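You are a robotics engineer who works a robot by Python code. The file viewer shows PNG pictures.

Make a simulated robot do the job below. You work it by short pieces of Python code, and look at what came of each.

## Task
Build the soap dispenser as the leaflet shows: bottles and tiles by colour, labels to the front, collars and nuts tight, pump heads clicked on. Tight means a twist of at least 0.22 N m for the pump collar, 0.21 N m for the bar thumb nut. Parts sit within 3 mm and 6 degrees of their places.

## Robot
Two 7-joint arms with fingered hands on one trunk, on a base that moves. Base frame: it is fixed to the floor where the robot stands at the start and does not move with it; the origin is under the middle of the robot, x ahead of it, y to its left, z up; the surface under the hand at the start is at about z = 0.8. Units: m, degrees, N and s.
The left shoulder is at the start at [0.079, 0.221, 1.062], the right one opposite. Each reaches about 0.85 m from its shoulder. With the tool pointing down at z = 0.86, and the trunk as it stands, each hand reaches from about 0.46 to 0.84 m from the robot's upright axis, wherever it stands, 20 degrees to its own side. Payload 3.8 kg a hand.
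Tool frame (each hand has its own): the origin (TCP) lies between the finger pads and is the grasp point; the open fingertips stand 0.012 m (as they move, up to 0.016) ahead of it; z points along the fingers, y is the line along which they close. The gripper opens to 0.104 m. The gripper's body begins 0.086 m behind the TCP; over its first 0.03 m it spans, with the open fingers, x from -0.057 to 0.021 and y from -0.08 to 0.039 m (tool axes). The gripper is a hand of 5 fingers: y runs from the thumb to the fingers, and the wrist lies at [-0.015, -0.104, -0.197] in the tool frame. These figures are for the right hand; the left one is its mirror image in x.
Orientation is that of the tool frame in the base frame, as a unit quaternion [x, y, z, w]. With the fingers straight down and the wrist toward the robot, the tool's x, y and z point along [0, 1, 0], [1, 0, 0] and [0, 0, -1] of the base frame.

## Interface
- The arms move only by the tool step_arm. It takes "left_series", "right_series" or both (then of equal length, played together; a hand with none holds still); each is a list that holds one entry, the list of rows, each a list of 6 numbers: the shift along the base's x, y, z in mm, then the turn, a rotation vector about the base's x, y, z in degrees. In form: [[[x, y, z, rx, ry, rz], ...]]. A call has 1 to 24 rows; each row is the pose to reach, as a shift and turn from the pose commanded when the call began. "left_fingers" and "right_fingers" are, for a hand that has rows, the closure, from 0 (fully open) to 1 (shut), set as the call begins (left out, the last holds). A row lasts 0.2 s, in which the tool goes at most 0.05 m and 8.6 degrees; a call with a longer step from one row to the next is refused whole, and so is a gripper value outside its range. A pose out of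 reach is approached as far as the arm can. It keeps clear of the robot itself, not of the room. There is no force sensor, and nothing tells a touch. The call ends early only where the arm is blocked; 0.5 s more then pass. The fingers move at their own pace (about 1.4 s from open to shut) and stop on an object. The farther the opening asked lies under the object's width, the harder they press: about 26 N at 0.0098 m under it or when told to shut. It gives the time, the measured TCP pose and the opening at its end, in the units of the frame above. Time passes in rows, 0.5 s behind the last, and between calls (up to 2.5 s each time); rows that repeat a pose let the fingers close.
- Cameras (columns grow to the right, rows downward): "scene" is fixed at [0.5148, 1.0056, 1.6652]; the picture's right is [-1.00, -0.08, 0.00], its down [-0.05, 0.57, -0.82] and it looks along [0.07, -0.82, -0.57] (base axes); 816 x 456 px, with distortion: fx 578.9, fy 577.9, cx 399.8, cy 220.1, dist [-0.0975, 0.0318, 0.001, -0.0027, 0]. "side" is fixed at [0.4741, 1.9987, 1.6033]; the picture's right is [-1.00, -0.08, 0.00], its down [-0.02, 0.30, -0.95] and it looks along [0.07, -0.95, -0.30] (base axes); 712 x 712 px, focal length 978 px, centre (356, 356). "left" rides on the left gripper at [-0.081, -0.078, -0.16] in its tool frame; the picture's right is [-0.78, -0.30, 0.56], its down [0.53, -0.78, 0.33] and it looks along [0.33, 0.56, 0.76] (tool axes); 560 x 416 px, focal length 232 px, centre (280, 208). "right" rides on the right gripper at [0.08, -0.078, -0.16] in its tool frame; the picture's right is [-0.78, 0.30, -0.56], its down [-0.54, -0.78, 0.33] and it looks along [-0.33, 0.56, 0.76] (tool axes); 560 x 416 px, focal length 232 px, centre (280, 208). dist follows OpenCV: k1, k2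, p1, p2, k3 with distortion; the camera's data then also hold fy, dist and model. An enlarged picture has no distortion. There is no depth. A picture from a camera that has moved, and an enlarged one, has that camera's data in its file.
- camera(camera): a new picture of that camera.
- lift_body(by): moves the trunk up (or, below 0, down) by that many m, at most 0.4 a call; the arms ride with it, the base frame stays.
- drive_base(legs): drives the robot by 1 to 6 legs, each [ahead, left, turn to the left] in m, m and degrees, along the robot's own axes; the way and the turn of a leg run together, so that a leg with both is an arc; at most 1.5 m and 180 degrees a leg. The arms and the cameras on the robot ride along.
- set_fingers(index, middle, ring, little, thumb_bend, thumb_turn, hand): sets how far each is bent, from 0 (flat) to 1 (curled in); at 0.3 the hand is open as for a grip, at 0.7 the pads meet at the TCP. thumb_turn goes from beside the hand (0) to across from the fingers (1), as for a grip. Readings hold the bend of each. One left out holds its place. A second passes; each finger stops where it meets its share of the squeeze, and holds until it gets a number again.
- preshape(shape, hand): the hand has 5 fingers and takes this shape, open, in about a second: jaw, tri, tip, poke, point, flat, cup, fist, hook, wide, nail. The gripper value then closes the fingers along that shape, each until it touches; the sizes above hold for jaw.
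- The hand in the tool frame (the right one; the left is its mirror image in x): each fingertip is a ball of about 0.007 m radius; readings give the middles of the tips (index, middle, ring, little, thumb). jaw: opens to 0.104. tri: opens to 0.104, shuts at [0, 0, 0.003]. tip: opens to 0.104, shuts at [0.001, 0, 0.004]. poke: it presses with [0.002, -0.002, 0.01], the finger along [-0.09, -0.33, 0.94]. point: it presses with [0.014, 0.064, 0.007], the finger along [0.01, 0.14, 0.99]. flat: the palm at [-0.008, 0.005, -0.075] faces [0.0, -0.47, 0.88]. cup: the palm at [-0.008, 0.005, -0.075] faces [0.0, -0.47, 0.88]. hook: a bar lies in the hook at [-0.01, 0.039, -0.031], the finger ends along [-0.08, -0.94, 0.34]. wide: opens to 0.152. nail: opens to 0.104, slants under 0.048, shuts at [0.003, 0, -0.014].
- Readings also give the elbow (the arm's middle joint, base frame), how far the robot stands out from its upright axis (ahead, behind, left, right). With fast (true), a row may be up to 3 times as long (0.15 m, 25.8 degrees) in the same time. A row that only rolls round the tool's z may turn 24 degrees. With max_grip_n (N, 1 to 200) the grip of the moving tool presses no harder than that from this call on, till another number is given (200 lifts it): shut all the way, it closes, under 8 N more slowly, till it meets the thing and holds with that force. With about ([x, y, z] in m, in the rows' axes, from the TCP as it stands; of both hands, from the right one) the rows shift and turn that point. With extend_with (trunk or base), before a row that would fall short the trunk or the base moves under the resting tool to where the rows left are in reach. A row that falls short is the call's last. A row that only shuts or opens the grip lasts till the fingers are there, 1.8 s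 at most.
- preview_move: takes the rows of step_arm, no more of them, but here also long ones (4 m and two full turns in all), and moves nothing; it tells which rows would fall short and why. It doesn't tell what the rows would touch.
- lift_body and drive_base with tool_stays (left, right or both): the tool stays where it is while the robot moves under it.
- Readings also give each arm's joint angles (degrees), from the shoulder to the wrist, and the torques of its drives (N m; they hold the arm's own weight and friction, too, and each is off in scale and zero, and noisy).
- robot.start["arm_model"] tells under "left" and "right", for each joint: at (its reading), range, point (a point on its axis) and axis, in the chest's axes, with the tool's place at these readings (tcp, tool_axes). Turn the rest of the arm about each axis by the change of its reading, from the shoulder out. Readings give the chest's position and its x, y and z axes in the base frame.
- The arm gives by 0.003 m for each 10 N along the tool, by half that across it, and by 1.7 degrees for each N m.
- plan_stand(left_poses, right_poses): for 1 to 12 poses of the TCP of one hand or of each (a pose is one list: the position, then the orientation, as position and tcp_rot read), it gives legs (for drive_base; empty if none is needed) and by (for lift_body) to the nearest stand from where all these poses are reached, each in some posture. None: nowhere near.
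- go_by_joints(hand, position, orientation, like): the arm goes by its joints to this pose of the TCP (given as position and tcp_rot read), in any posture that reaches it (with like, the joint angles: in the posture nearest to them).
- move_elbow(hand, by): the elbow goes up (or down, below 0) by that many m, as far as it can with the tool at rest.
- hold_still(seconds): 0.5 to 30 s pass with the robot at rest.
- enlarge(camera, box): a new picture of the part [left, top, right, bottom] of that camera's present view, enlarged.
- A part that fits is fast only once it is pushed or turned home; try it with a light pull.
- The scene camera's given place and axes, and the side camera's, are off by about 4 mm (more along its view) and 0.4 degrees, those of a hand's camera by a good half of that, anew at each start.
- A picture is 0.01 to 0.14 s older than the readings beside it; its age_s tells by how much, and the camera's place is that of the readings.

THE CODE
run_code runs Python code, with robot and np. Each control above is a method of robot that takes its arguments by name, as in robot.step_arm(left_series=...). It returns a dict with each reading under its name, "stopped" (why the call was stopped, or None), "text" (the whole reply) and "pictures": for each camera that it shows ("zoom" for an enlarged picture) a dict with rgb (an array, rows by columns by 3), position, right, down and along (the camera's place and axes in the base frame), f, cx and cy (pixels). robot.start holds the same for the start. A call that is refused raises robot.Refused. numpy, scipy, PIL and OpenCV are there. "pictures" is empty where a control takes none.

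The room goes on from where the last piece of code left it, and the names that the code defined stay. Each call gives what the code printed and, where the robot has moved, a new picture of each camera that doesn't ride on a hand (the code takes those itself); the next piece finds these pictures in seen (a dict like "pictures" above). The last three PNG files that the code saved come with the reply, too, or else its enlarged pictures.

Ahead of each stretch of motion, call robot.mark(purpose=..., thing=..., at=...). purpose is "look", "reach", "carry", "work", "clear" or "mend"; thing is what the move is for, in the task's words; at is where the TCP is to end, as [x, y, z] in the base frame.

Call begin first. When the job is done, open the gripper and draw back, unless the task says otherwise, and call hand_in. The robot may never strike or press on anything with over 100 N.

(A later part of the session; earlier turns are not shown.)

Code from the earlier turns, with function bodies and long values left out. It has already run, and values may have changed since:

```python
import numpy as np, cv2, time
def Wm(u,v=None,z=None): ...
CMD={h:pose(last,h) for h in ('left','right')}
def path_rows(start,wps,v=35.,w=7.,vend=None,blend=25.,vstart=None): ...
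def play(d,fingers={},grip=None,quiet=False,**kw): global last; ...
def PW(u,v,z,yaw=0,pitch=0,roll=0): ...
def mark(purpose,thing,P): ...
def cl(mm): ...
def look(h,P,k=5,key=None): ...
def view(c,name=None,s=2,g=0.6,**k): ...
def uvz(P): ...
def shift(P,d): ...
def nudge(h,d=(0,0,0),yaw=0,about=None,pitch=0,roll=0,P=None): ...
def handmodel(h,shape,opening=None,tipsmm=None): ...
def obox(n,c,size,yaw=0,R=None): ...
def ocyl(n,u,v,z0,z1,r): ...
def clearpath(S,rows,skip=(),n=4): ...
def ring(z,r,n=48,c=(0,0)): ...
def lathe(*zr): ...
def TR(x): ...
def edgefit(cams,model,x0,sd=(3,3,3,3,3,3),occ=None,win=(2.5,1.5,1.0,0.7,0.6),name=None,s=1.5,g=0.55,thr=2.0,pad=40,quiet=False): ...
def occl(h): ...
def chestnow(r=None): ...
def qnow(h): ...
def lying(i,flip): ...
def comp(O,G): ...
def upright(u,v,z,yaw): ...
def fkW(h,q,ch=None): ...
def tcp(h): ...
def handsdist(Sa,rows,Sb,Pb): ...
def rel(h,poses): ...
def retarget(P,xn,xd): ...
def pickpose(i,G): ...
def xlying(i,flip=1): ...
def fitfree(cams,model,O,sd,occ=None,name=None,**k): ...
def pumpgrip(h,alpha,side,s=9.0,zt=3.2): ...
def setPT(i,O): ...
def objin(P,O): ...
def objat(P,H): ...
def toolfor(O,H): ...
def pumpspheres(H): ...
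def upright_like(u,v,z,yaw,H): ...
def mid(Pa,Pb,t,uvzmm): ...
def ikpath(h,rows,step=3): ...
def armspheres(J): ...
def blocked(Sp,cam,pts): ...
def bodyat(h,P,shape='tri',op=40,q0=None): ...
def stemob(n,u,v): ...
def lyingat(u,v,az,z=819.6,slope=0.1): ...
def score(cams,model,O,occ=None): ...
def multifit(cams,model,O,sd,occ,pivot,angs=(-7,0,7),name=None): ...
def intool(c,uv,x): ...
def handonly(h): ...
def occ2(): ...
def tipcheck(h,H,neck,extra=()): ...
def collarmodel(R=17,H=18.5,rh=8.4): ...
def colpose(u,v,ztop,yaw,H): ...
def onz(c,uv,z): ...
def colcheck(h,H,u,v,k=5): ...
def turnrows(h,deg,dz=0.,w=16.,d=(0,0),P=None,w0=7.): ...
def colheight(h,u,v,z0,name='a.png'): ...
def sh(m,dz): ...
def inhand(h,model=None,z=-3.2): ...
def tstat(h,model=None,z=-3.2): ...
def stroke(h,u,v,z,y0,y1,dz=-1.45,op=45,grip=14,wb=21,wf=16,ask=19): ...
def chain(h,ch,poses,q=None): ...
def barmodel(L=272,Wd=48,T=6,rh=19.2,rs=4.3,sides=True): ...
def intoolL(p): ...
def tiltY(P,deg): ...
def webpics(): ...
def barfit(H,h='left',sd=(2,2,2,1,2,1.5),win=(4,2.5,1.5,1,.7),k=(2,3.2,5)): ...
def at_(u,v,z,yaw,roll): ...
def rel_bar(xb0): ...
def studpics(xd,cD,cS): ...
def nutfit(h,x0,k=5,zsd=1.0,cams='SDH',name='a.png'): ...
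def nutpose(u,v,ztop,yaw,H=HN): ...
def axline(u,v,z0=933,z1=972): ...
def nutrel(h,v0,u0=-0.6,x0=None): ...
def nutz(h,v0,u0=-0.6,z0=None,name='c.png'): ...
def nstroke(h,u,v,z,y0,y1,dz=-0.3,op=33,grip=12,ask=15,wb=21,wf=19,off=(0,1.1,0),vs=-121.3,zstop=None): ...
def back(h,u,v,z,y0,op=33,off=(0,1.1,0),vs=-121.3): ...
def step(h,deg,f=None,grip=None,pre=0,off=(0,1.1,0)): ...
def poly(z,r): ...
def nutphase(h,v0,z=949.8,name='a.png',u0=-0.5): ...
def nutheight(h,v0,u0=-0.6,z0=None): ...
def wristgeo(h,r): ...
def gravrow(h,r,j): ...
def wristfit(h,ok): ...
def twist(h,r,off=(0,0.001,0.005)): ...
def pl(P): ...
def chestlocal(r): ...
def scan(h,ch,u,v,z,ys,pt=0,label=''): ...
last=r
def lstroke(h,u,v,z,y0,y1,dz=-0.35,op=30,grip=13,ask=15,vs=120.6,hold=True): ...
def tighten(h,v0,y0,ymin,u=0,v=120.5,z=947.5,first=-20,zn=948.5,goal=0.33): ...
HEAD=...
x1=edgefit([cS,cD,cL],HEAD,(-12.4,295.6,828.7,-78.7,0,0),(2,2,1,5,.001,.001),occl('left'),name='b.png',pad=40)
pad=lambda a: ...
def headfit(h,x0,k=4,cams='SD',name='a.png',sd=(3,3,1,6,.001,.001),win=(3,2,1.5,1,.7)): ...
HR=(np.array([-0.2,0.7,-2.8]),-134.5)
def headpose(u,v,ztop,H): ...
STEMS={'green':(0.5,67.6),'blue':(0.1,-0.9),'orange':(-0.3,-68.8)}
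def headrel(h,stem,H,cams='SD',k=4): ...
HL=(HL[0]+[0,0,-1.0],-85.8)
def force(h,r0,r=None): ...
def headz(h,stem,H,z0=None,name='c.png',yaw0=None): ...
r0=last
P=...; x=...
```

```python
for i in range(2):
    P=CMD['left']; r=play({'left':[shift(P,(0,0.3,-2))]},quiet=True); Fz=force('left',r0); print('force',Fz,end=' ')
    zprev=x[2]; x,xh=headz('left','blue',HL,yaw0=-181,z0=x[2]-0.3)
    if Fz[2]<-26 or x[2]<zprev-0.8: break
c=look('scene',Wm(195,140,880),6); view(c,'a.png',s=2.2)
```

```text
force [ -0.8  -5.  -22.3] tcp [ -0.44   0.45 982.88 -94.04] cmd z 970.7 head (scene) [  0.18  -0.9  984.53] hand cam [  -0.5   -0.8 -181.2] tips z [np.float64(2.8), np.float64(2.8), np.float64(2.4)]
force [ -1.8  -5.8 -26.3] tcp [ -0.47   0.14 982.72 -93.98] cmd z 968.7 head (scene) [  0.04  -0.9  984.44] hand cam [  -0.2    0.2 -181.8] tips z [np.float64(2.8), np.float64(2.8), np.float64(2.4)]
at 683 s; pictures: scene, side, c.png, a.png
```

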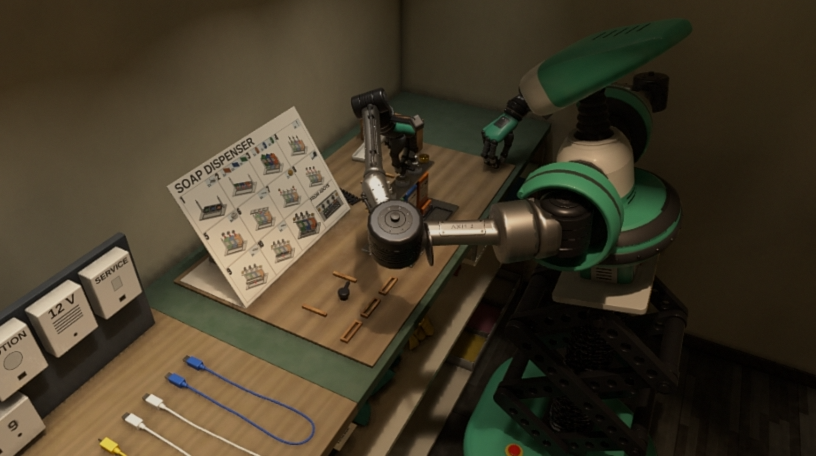

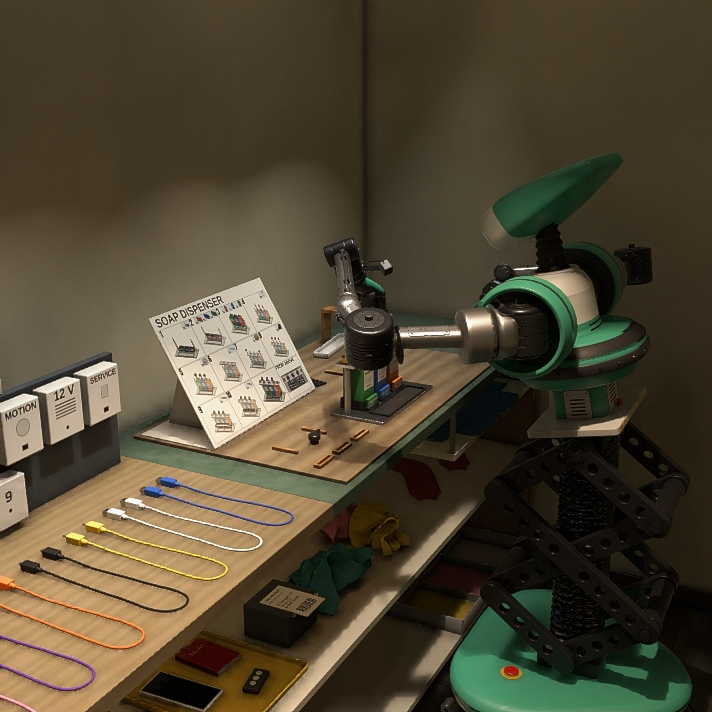

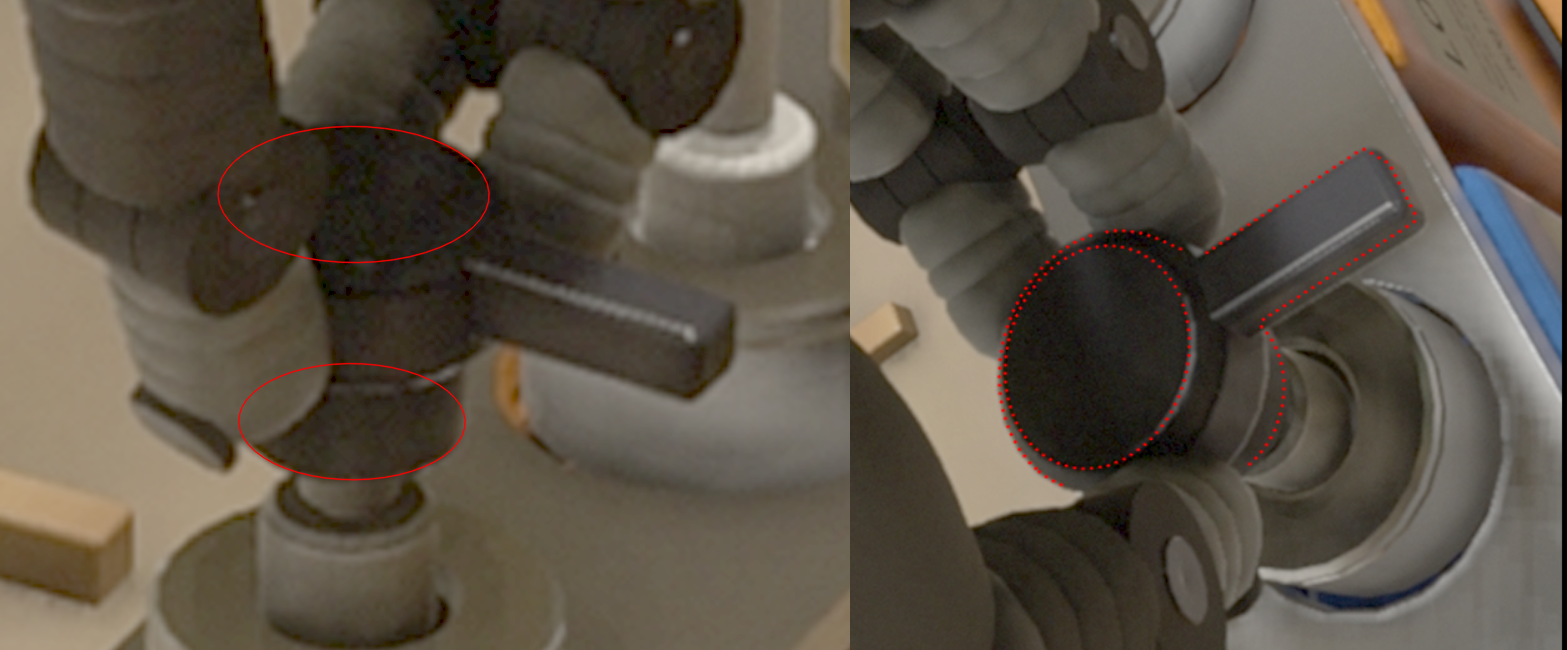

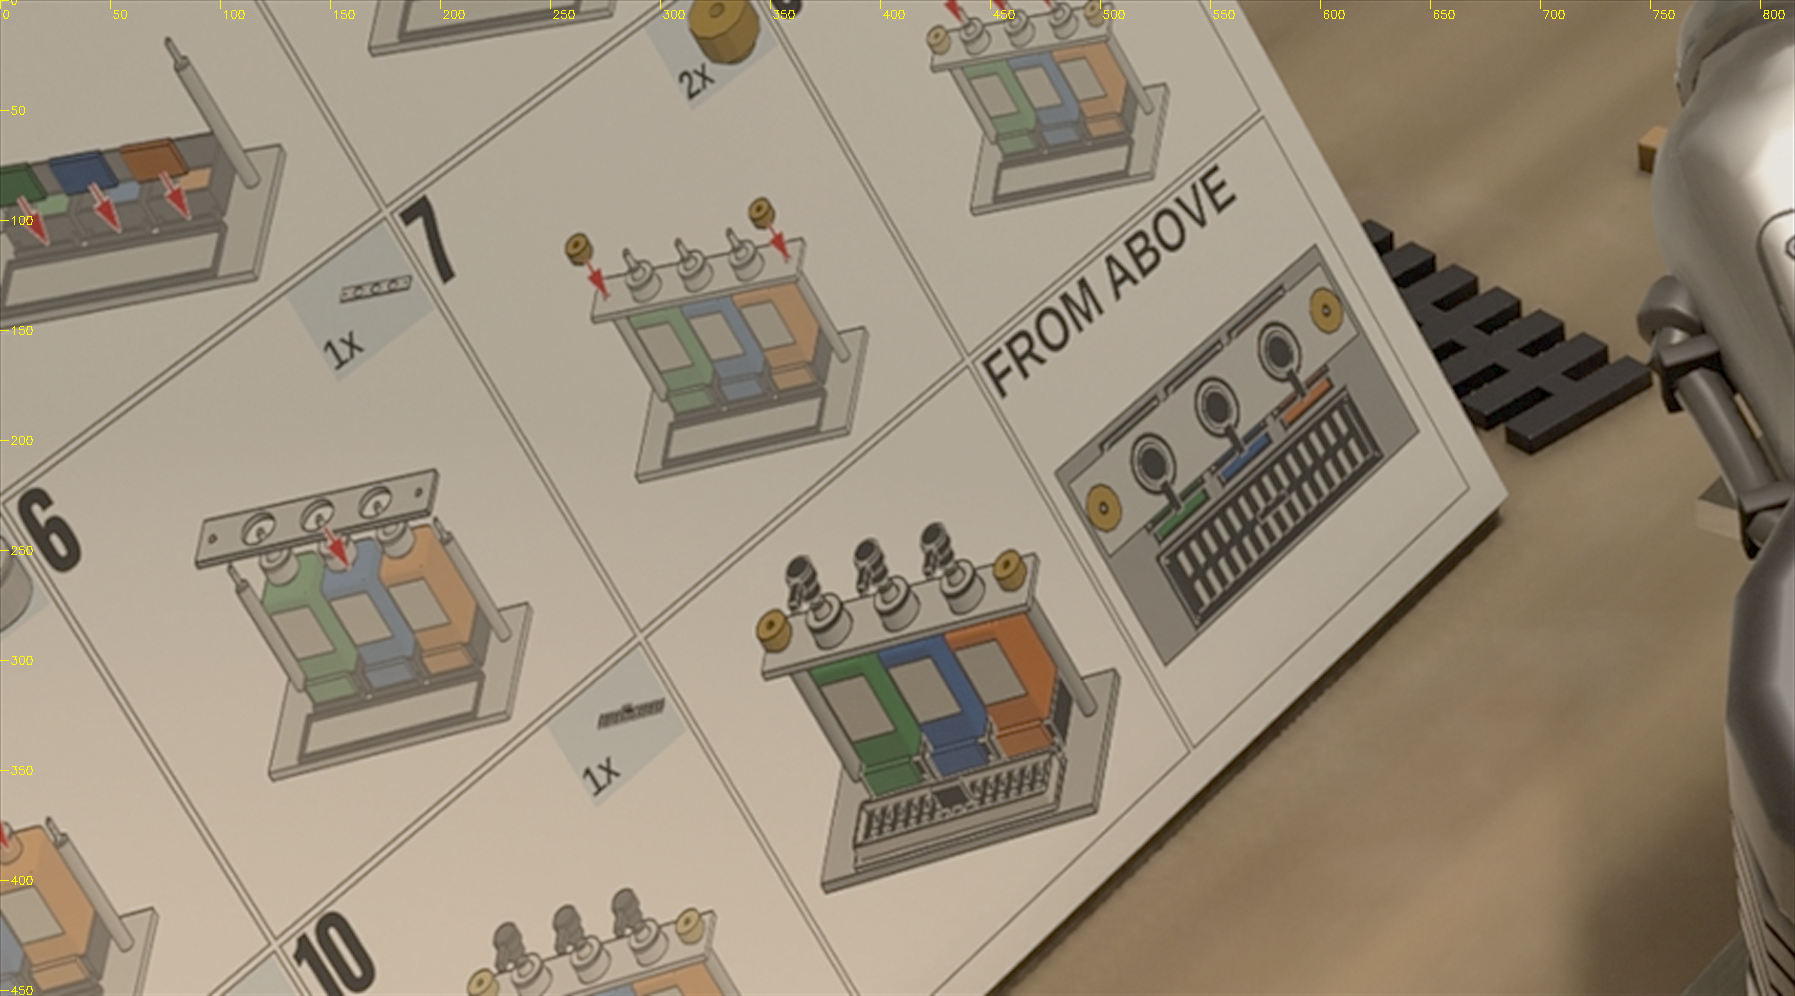

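```python
P=CMD['left']; mark('work','pump head',shift(P,(0,0,13)))
r=play({'left':[shift(P,(0,-0.3,d)) for d in (4,8,11,13.5)]},quiet=True); print('force',force('left',r0),end=' ')
x,xh=headz('left','blue',HL,yaw0=-181,z0=985)
def collarz(stem):
    u0,v0=STEMS[stem]; cS=look('scene',Wm(u0,v0,960),6)
    return edgefit([cS],dict(pieces=[lathe((10,6.6),(9.3,7.15),(1,7.15))],curves=[ring(0,16.6)]),(u0,v0,947.7,0,0,0),(1,.001,2,.001,.001,.001),None,quiet=True,win=(1.5,1,.7))[:3]
print(collarz('blue'),collarz('orange'))
```

```text
force [-0.3  0.7  1. ] tcp [ -0.68   1.46 984.95 -94.01] cmd z 982.2 head (scene) [ -0.67  -0.9  984.7 ] hand cam [  -1.     1.3 -181.6] tips z [np.float64(4.0), np.float64(3.0), np.float64(2.2)]
[ -0.8373  -0.9    947.0263] [ -0.3917 -68.8    947.0262]
at 685 s; pictures: scene, side, c.png
```

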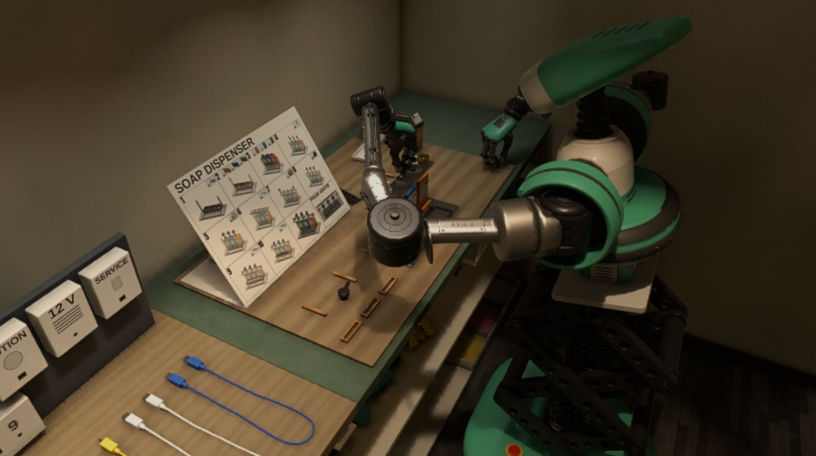

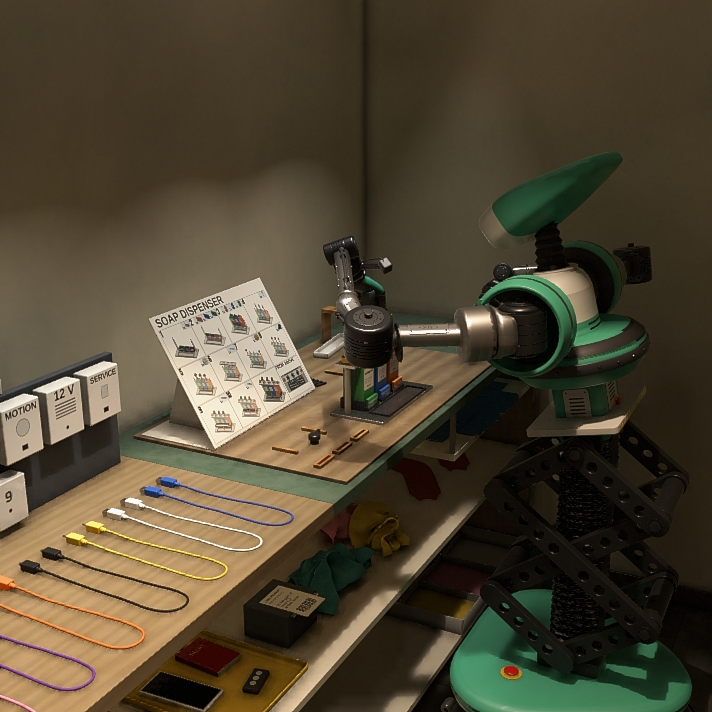

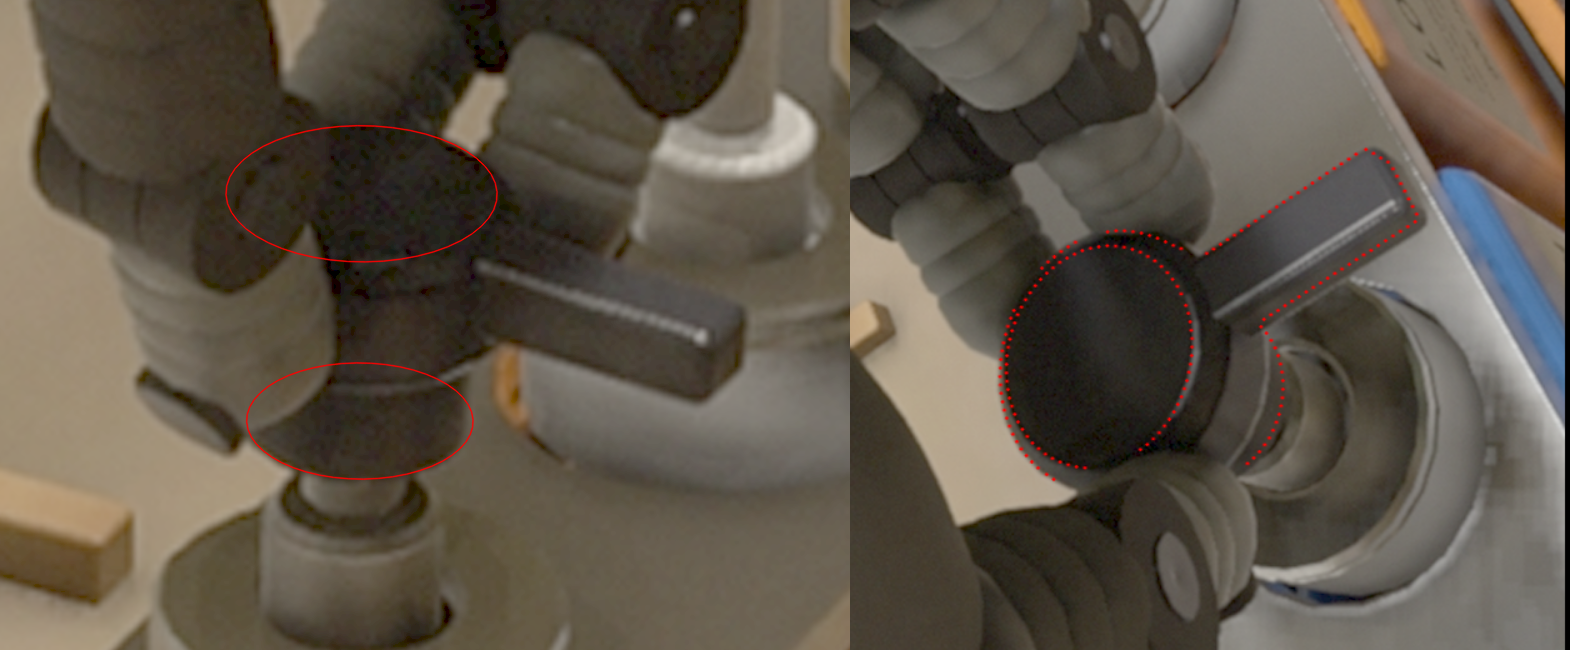

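```python
P=CMD['left']; r=play({'left':[shift(P,(0.5,-0.3,d)) for d in (2,3.7)]},quiet=True); print('force',force('left',r0),end=' ')
x,xh=headz('left','blue',HL,yaw0=-181,z0=985.5); print(collarz('blue'),collarz('orange'))
```

```text
force [0.3 2.2 8.2] tcp [  0.28   1.62 986.93 -94.09] cmd z 985.9 head (scene) [  0.02  -0.9  985.36] hand cam [   0.4    0.3 -181.2] tips z [np.float64(3.9), np.float64(3.4), np.float64(2.2)]
[ -0.6185  -0.9    947.3538] [ -0.5373 -68.8    947.3124]
at 685 s; pictures: scene, side, c.png
```

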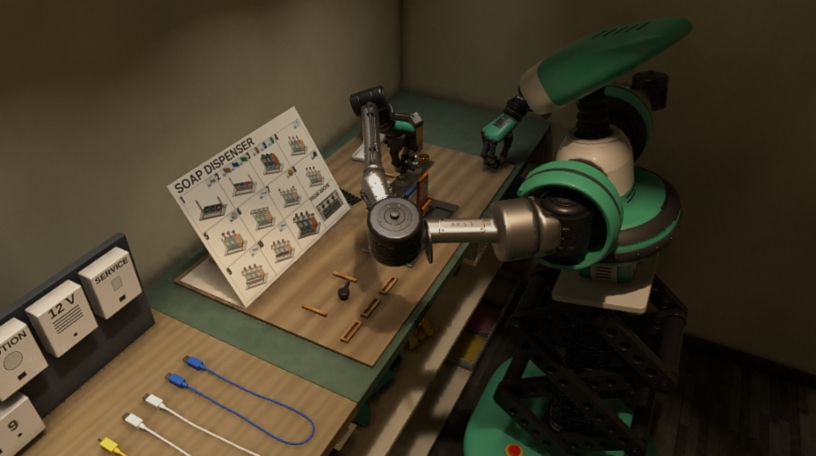

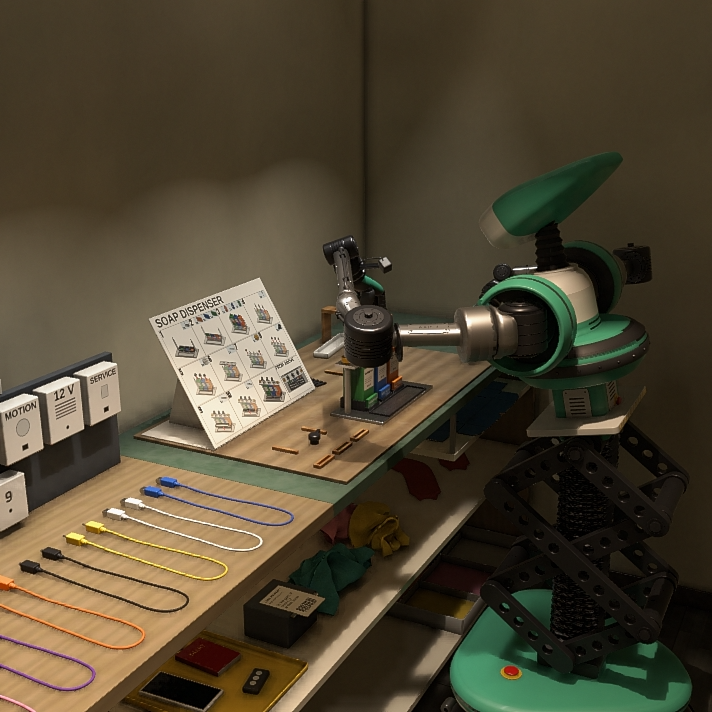

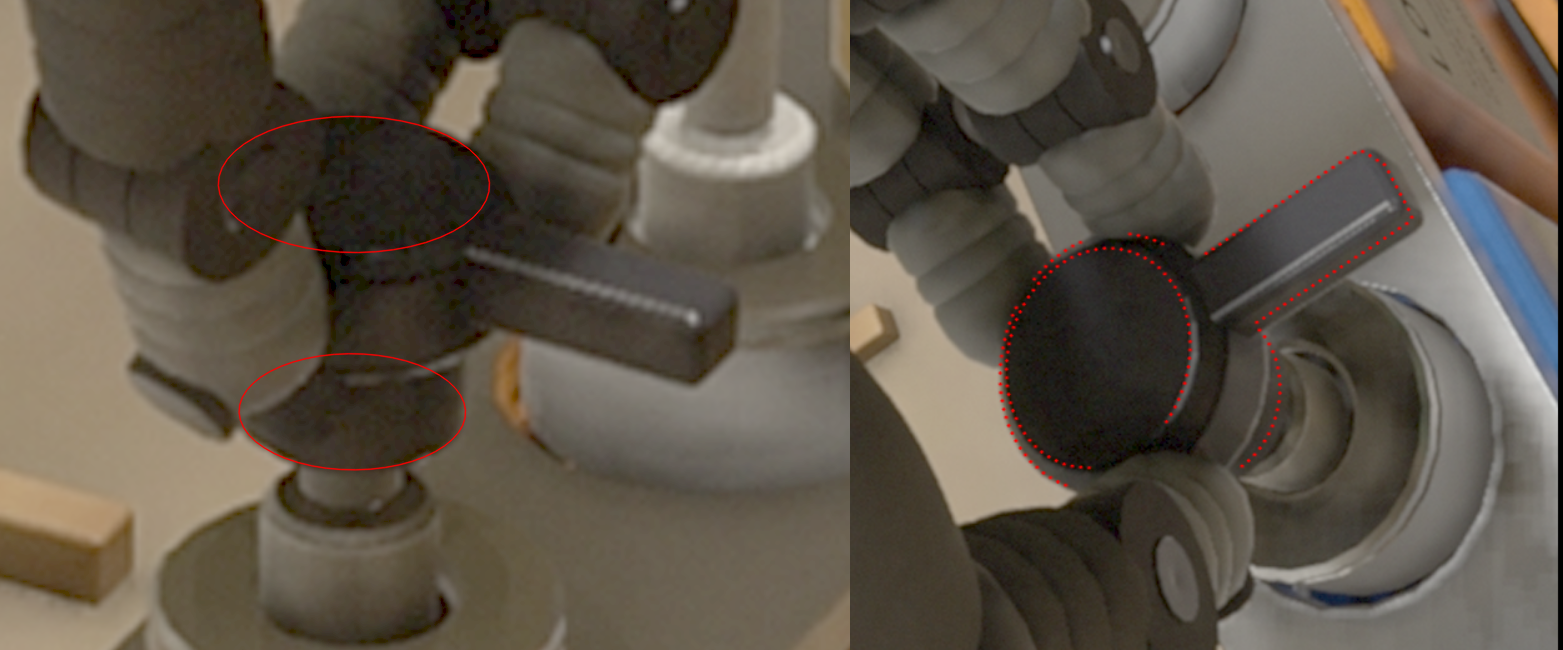

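```python
def addhead(n,u,v):
    ocyl('h_'+n,u,v,963.5,984.6,12.6); obox('h_'+n+'n',(u-21,v,980.5),(24,7,6))
addhead('blue',*STEMS['blue'])
PL=shift(CMD['left'],(0,0,-5))
G1=PW(x1[0],x1[1],825.0,x1[3]+85); print(uvz(G1))
wpL=[shift(PL,(0,0,32)),PW(-3,120,1012,-70),PW(-10,270,915,-10),shift(G1,(0,0,40)),shift(G1,(0,0,16))]
rowsL=[PL,PL]+path_rows(PL,wpL,v=40,w=8,vstart=8,vend=5,blend=18)
SL=handmodel('left','tri',37); print(len(rowsL),clearpath(SL,path_rows(shift(PL,(0,0,4)),wpL,v=6,w=1.2,blend=18),skip=('head2',),n=4)); ikpath('left',rowsL,3)
print(robot.preview_move(left_series=[rel('left',rowsL)])['text'][:60])
T=headpose(*STEMS['orange'],1000,HR); print(uvz(T))
wpR=[shift(CMD['right'],(0,0,35)),PW(-75,-320,950,28),PW(-8,-140,1020,-28),shift(T,(0,-8,14)),T]
rowsR=[CMD['right']]*2+path_rows(CMD['right'],wpR,v=40,w=8,vstart=8,vend=4,blend=20); SR=np.vstack([handonly('right'),[[0,0,9,10],[-20,-20,1,6]]])
print(len(rowsR),clearpath(SR,path_rows(CMD['right'],wpR,v=6,w=1.2,blend=20),skip=('head3','board'),n=4)); ikpath('right',rowsR,3)
print(robot.preview_move(right_series=[rel('right',rowsR)])['text'][:200])
n=max(len(rowsL),len(rowsR)); pad=lambda a:a+[a[-1]]*(n-len(a)); print(min(handsdist(SR,[a],SL,b) for a,b in zip(pad(rowsR),pad(rowsL))))
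```

```text
[-12.38 295.76 825.     5.8   -0.     0.  ]
19 [(5.2, 'h_blue', (0, -24, 5), 0), (5.4, 'head1', (0, -24, 5), 93), (12.5, 'h_bluen', (-9, 24, 5), 0), (15.8, 'p_bluec', (0, -24, 5), 0)]
ik margin/elbow z 37/1077 35/1091 35/1088 25/1083 18/1084 14/1084 15/1078 15/1078 [ 73.  88. -70. 129.  53. -60.  57.]
every row is in reach
left fingertips at the last pose, as n
[ -0.65 -68.16 997.2  -45.5   -0.     0.  ]
19 [(4.5, 'p_orangec', (0, 0, 9), 97), (20.5, 'p_orangeb', (0, 0, 9), 97), (30.5, 'c_orange', (0, 0, 9), 97), (31.2, 'p_orangea', (0, 0, 9), 97)]
ik margin/elbow z 25/1089 22/1096 12/1103 7/1092 14/1129 14/1225 16/1245 16/1247 [ 138.   20. -108.  106.   91.  -99.  123.]
every row is in reach
right fingertips at the last pose, as now bent (base frame): [[0.594, -0.245, 0.994], [0.577, -0.251, 0.994], [0.555, -0.24, 1.064], [0.544, -0.242, 1.068], [0.573, -0.219, 0.995
187.5
at 685 s; pictures: scene, side
```

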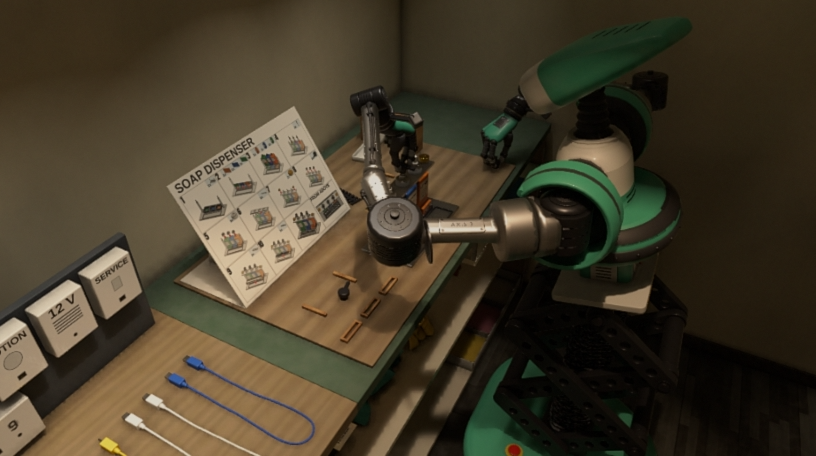

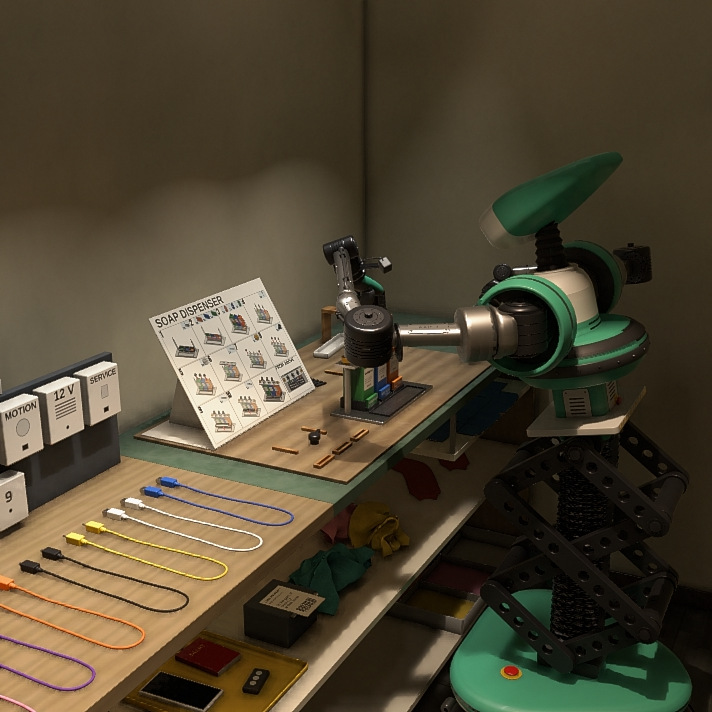

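```python
PL=shift(CMD['left'],(0,0,-3)); r=play({'left':[PL]},quiet=True)
rowsL=[PL]+path_rows(PL,wpL,v=40,w=8,vstart=8,vend=5,blend=18)
wpR[1]=PW(-35,-320,950,28); wpR[2]=PW(0,-140,1020,-28)
rowsR=path_rows(CMD['right'],wpR,v=40,w=8,vstart=8,vend=4,blend=20); ikpath('right',rowsR,3)
mark('carry','pump head',shift(T,(0,0,-15)))
r=play({'left':rowsL,'right':rowsR},{'left':cl(37)})
x,xh=headrel('right','orange',HR,cams='S')
x1,xh1=headfit('left',x1,name='c.png',cams='SD')
```

```text
ik margin/elbow z 25/1088 19/1096 14/1093 14/1107 15/1198 15/1246 16/1247 [ 138.   20. -108.  106.   91.  -99.  123.]
left uvz [-11.6 296.4 843.3] yaw/pitch/roll [ 5.7 -0.  -0.3] open 0.038 tri q [80.3, 88.6, -77.1, 129.1, 53.9, -59.7, 56.5]
right uvz [ -1.9 -68.3 996.8] yaw/pitch/roll [-45.4   0.1  -0.1] open 0.0169 tri q [131.8, 21.4, -102.0, 105.8, 86.1, -104.0, 123.4]
   err mm [0.8 0.7 2.3] deg [-0.26  0.02 -0.06] t 689.8
   err mm [-1.3 -0.1 -0.4] deg [-0.16  0.03  0.13] t 689.8
fit [  -2.51  -69.14  999.87 -180.53   -0.07   -1.39] sd [0.09 0.2  0.18 0.92 0.45 0.63] n [78, 116]
by pose [  -1.83  -69.17  999.45 -179.89] hand cam [  -2.6   -69.25  999.87 -181.02]
fit [-12.96 296.54 829.98 -76.76   0.    -0.  ] sd [0.06 0.06 0.07 0.25 0.   0.  ] n [148, 137, 163]
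  hand cam alone [-12.96 296.63 829.98 -76.32] tcp [-12.21 297.57 843.57   5.79   0.01  -0.2 ] in tool [-2.  -0.3 13.9] nozzle-tool -82.2
at 690 s; pictures: scene, side, a.png, b.png, c.png
```

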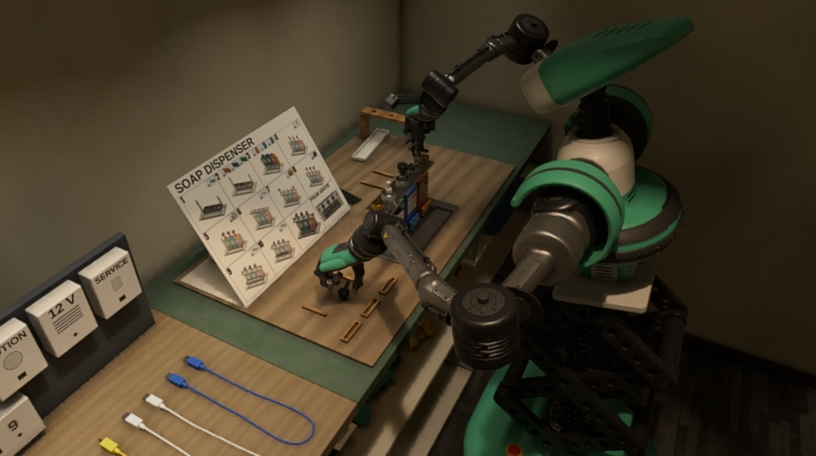

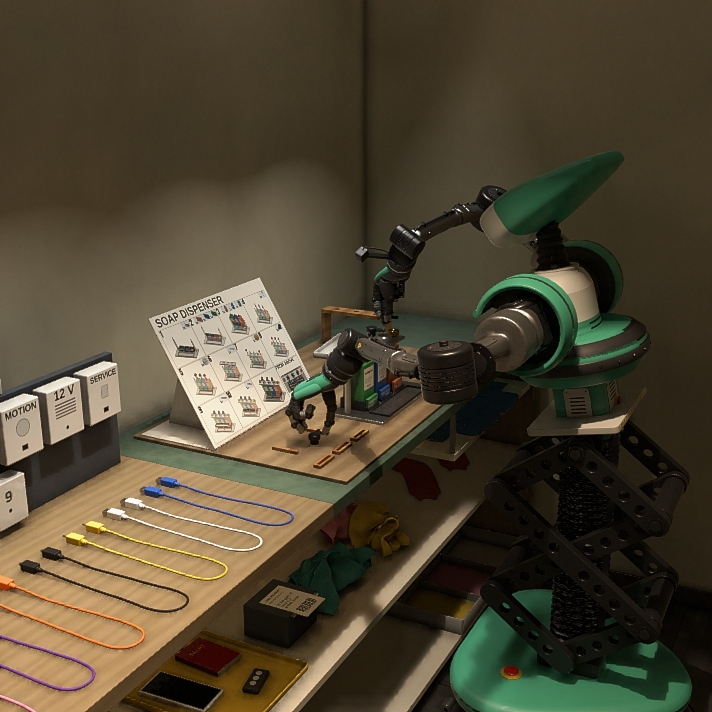

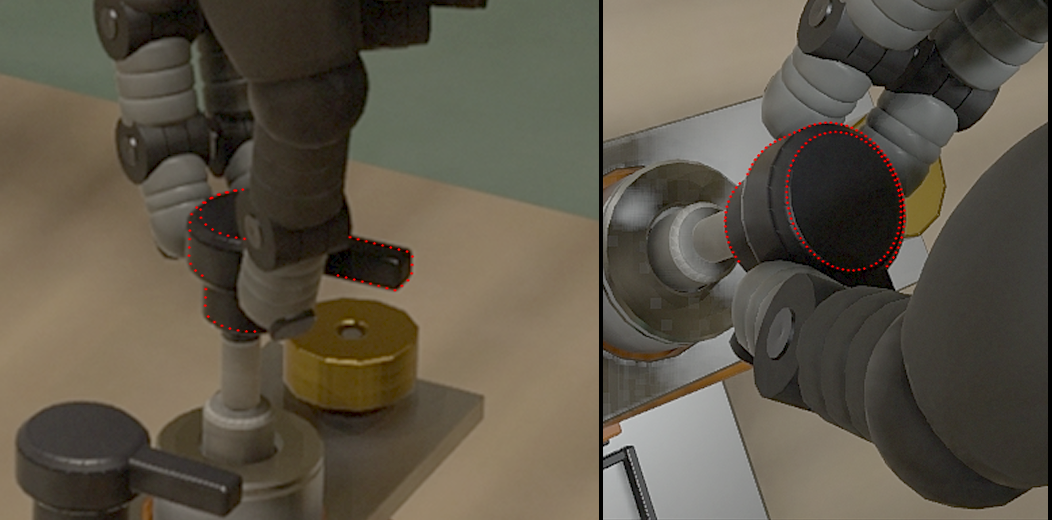

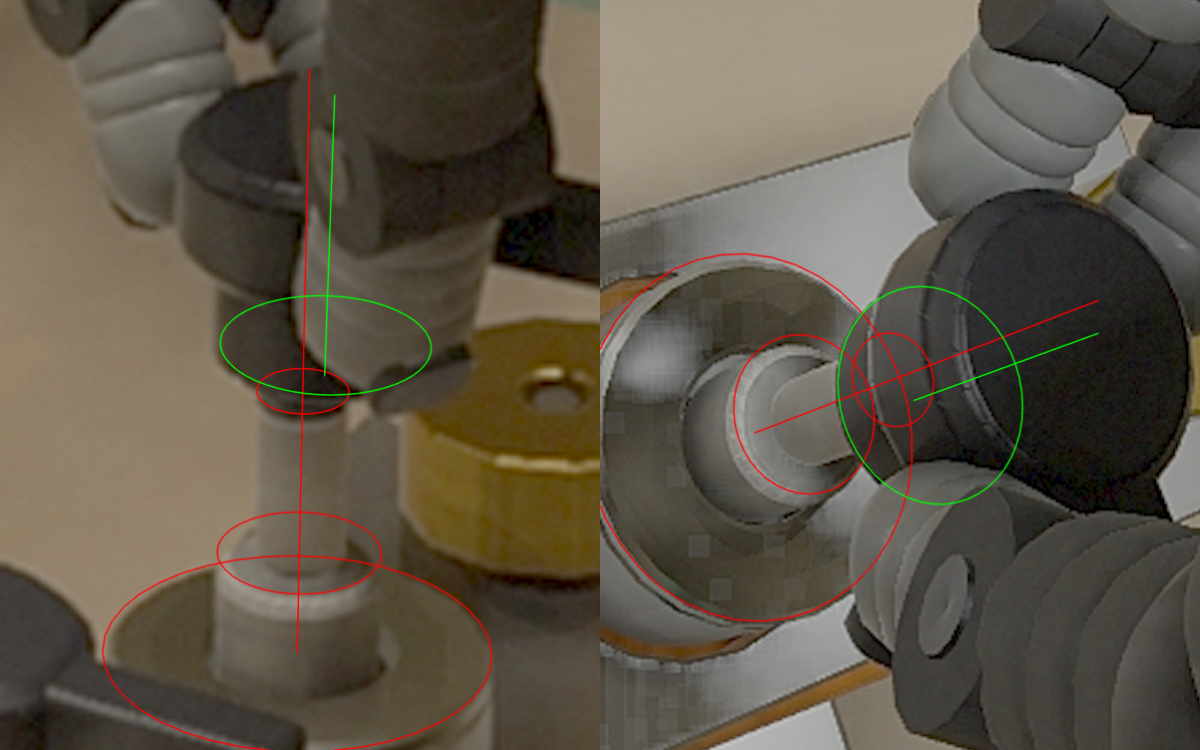

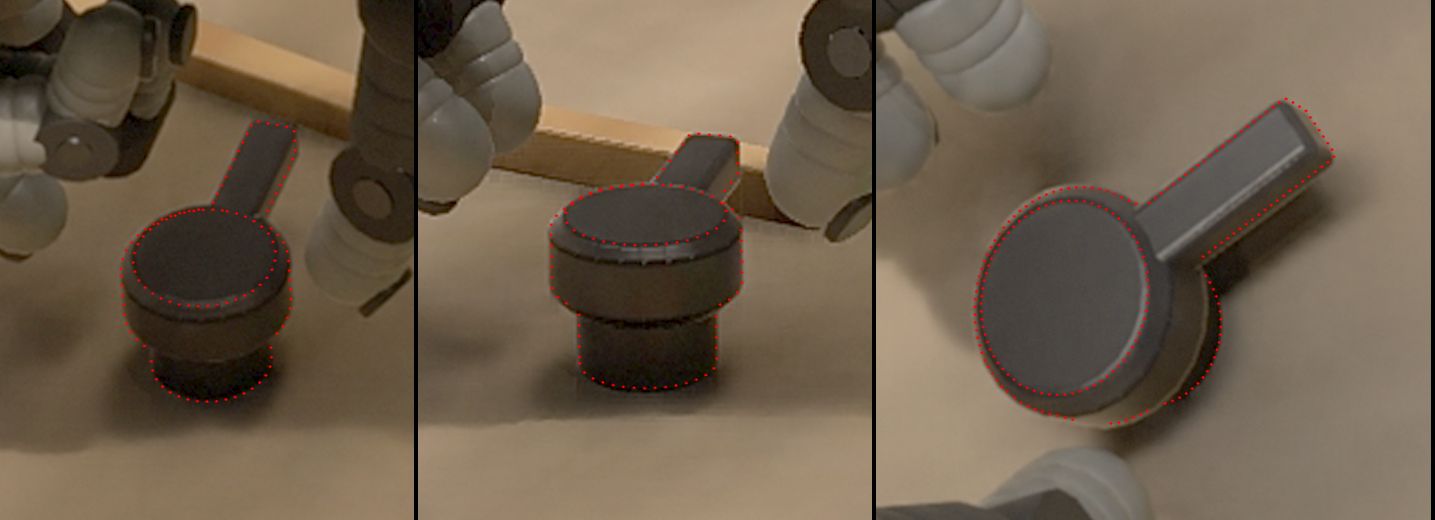

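```python
PR=shift(CMD['right'],(1.7,0.2,-2.5)); GL=shift(CMD['left'],(-0.9,-1.4,-16.8))
r=play({'left':[shift(GL,(0,0,d)) for d in (11,6,2,0)],'right':[shift(PR,(0,0,1.2)),PR]})
r=play({'left':[GL]*3},{'left':cl(8)},grip=25,quiet=True)
x1,xh1=headfit('left',x1,name='c.png',cams='SD')
x,xh=headrel('right','orange',HR,cams='S')
cS=look('scene',Wm(0,0,980),6); cR=look('right',Wm(-5,0,980),3)
xb_=edgefit([cS,cR],HEAD,(0,-0.9,984.6,-181,0,0),(2,2,1,5,.001,.001),occl('right'),name='a.png',pad=50)
```

```text
left uvz [-15.1 295.9 826.1] yaw/pitch/roll [ 5.7 -0.  -0.3] open 0.038 tri q [79.2, 89.0, -77.8, 129.5, 51.8, -58.2, 57.8]
right uvz [ -0.6 -67.2 995. ] yaw/pitch/roll [-45.4   0.1  -0.1] open 0.0169 tri q [136.3, 20.5, -105.3, 105.5, 89.3, -101.2, 123.1]
   err mm [-1.8  1.5  1.9] deg [-0.26  0.02 -0.06] t 690.9
   err mm [-1.6  0.8  0.3] deg [-0.16  0.03  0.13] t 690.9
fit [-13.17 294.69 828.94 -79.06   0.    -0.  ] sd [0.08 0.07 0.08 0.27 0.   0.  ] n [108, 94, 169]
  hand cam alone [-13.22 294.62 828.94 -80.08] tcp [-14.43 296.25 826.11   5.72   0.03  -0.25] in tool [-2.   0.4 -3.1] nozzle-tool -85.8
fit [  -0.18  -68.4   998.06 -178.3     0.15   -1.57] sd [0.09 0.19 0.18 0.93 0.43 0.55] n [83, 118]
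by pose [   0.19  -68.28  997.39 -179.89] hand cam [  -0.22  -68.48  998.06 -177.17]
fit [  -0.44   -0.27  985.84 -182.54   -0.     -0.  ] sd [0.05 0.07 0.08 0.19 0.   0.  ] n [139, 184]
at 693 s; pictures: scene, side, c.png, b.png, a.png
```

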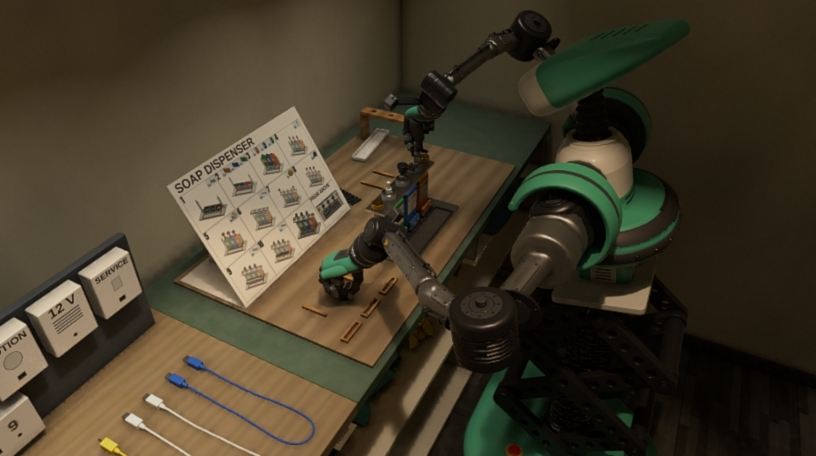

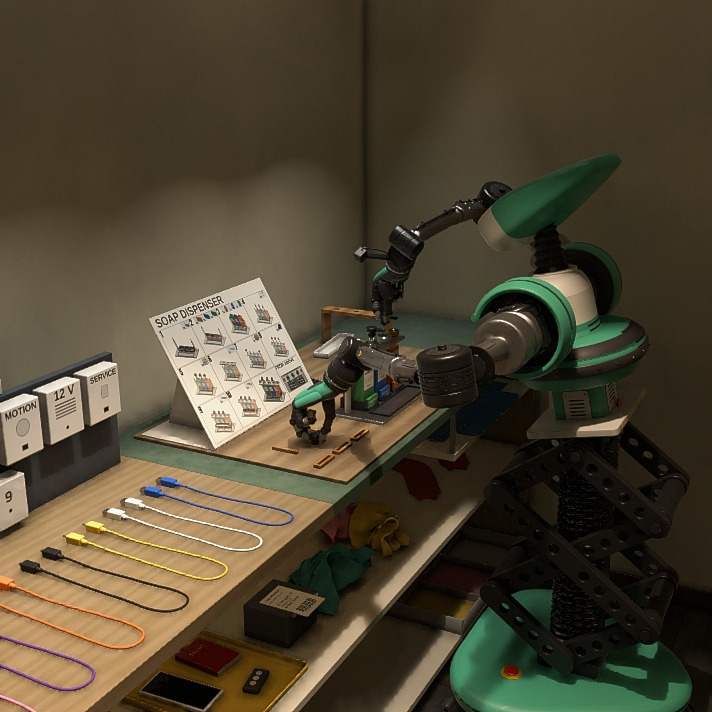

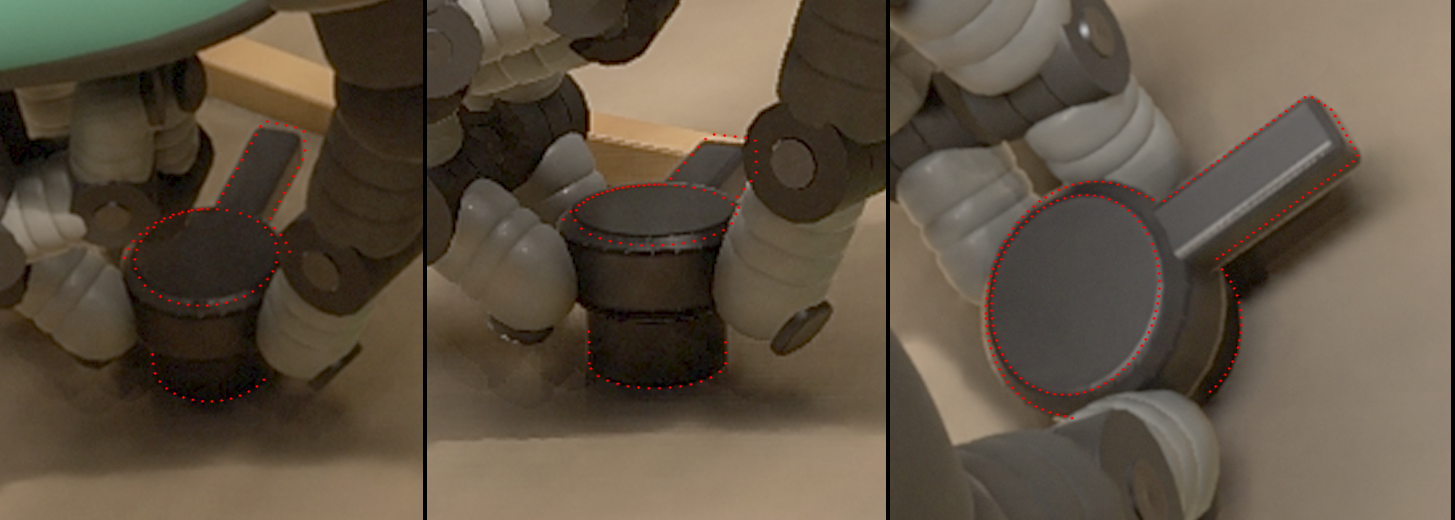

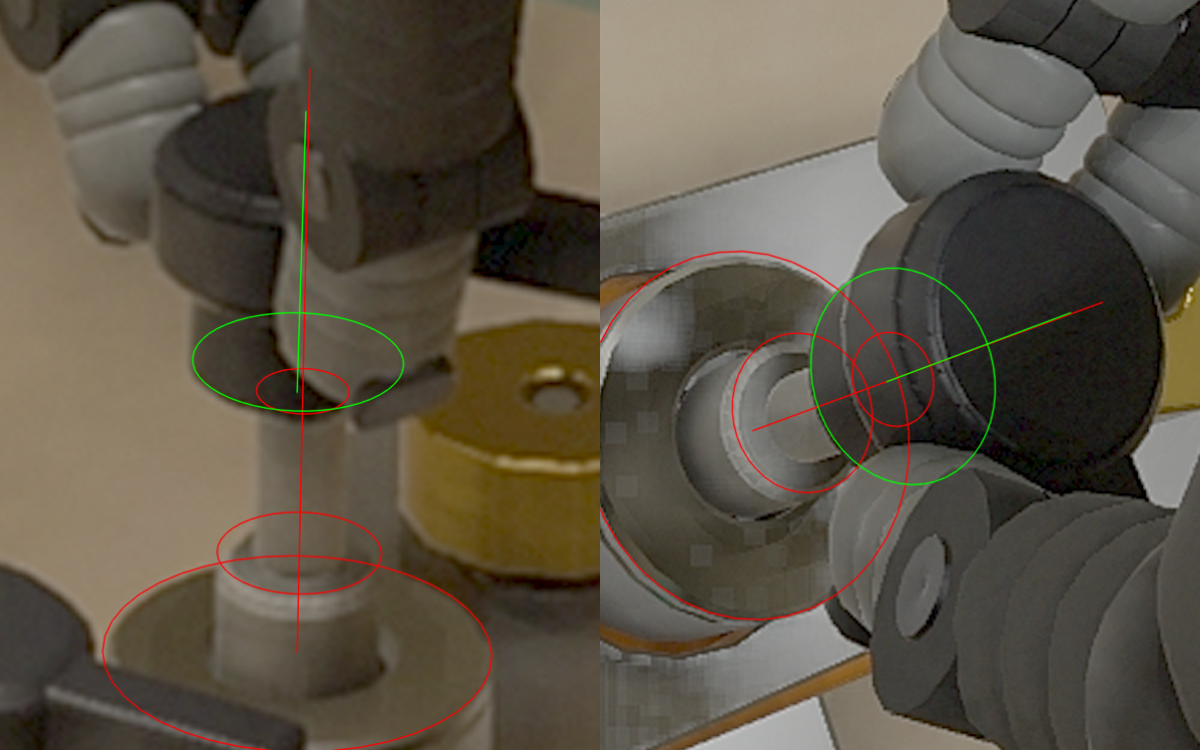

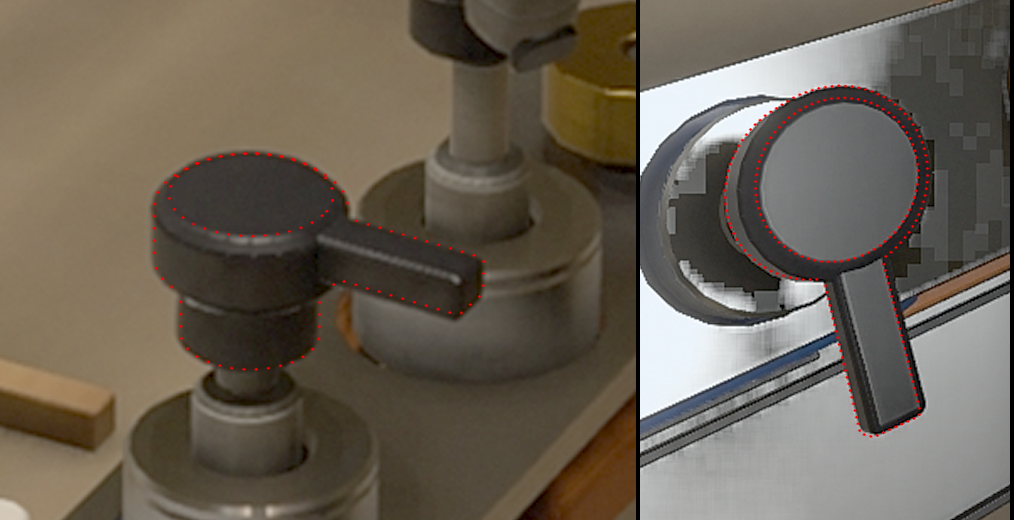

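```python
r0=last; P=nudge('right',(-0.5,0,0),yaw=-1.3)
r=play({'right':[shift(P,(0,0,-d)) for d in (2,4,6,8)]},{'right':cl(6)},grip=26,quiet=True); print('force',force('right',r0))
x,xh=headz('right','orange',HR,yaw0=-181)
```

```text
force [ 0.3  0.1 -3.7]
tcp [  0.38 -68.48 988.75 -46.77] cmd z 986.7 head (scene) [ -0.06 -68.8  992.98] hand cam [   0.7  -69.4 -182.3] tips z [np.float64(2.9), np.float64(3.1), np.float64(3.5)]
at 694 s; pictures: scene, side, c.png
```

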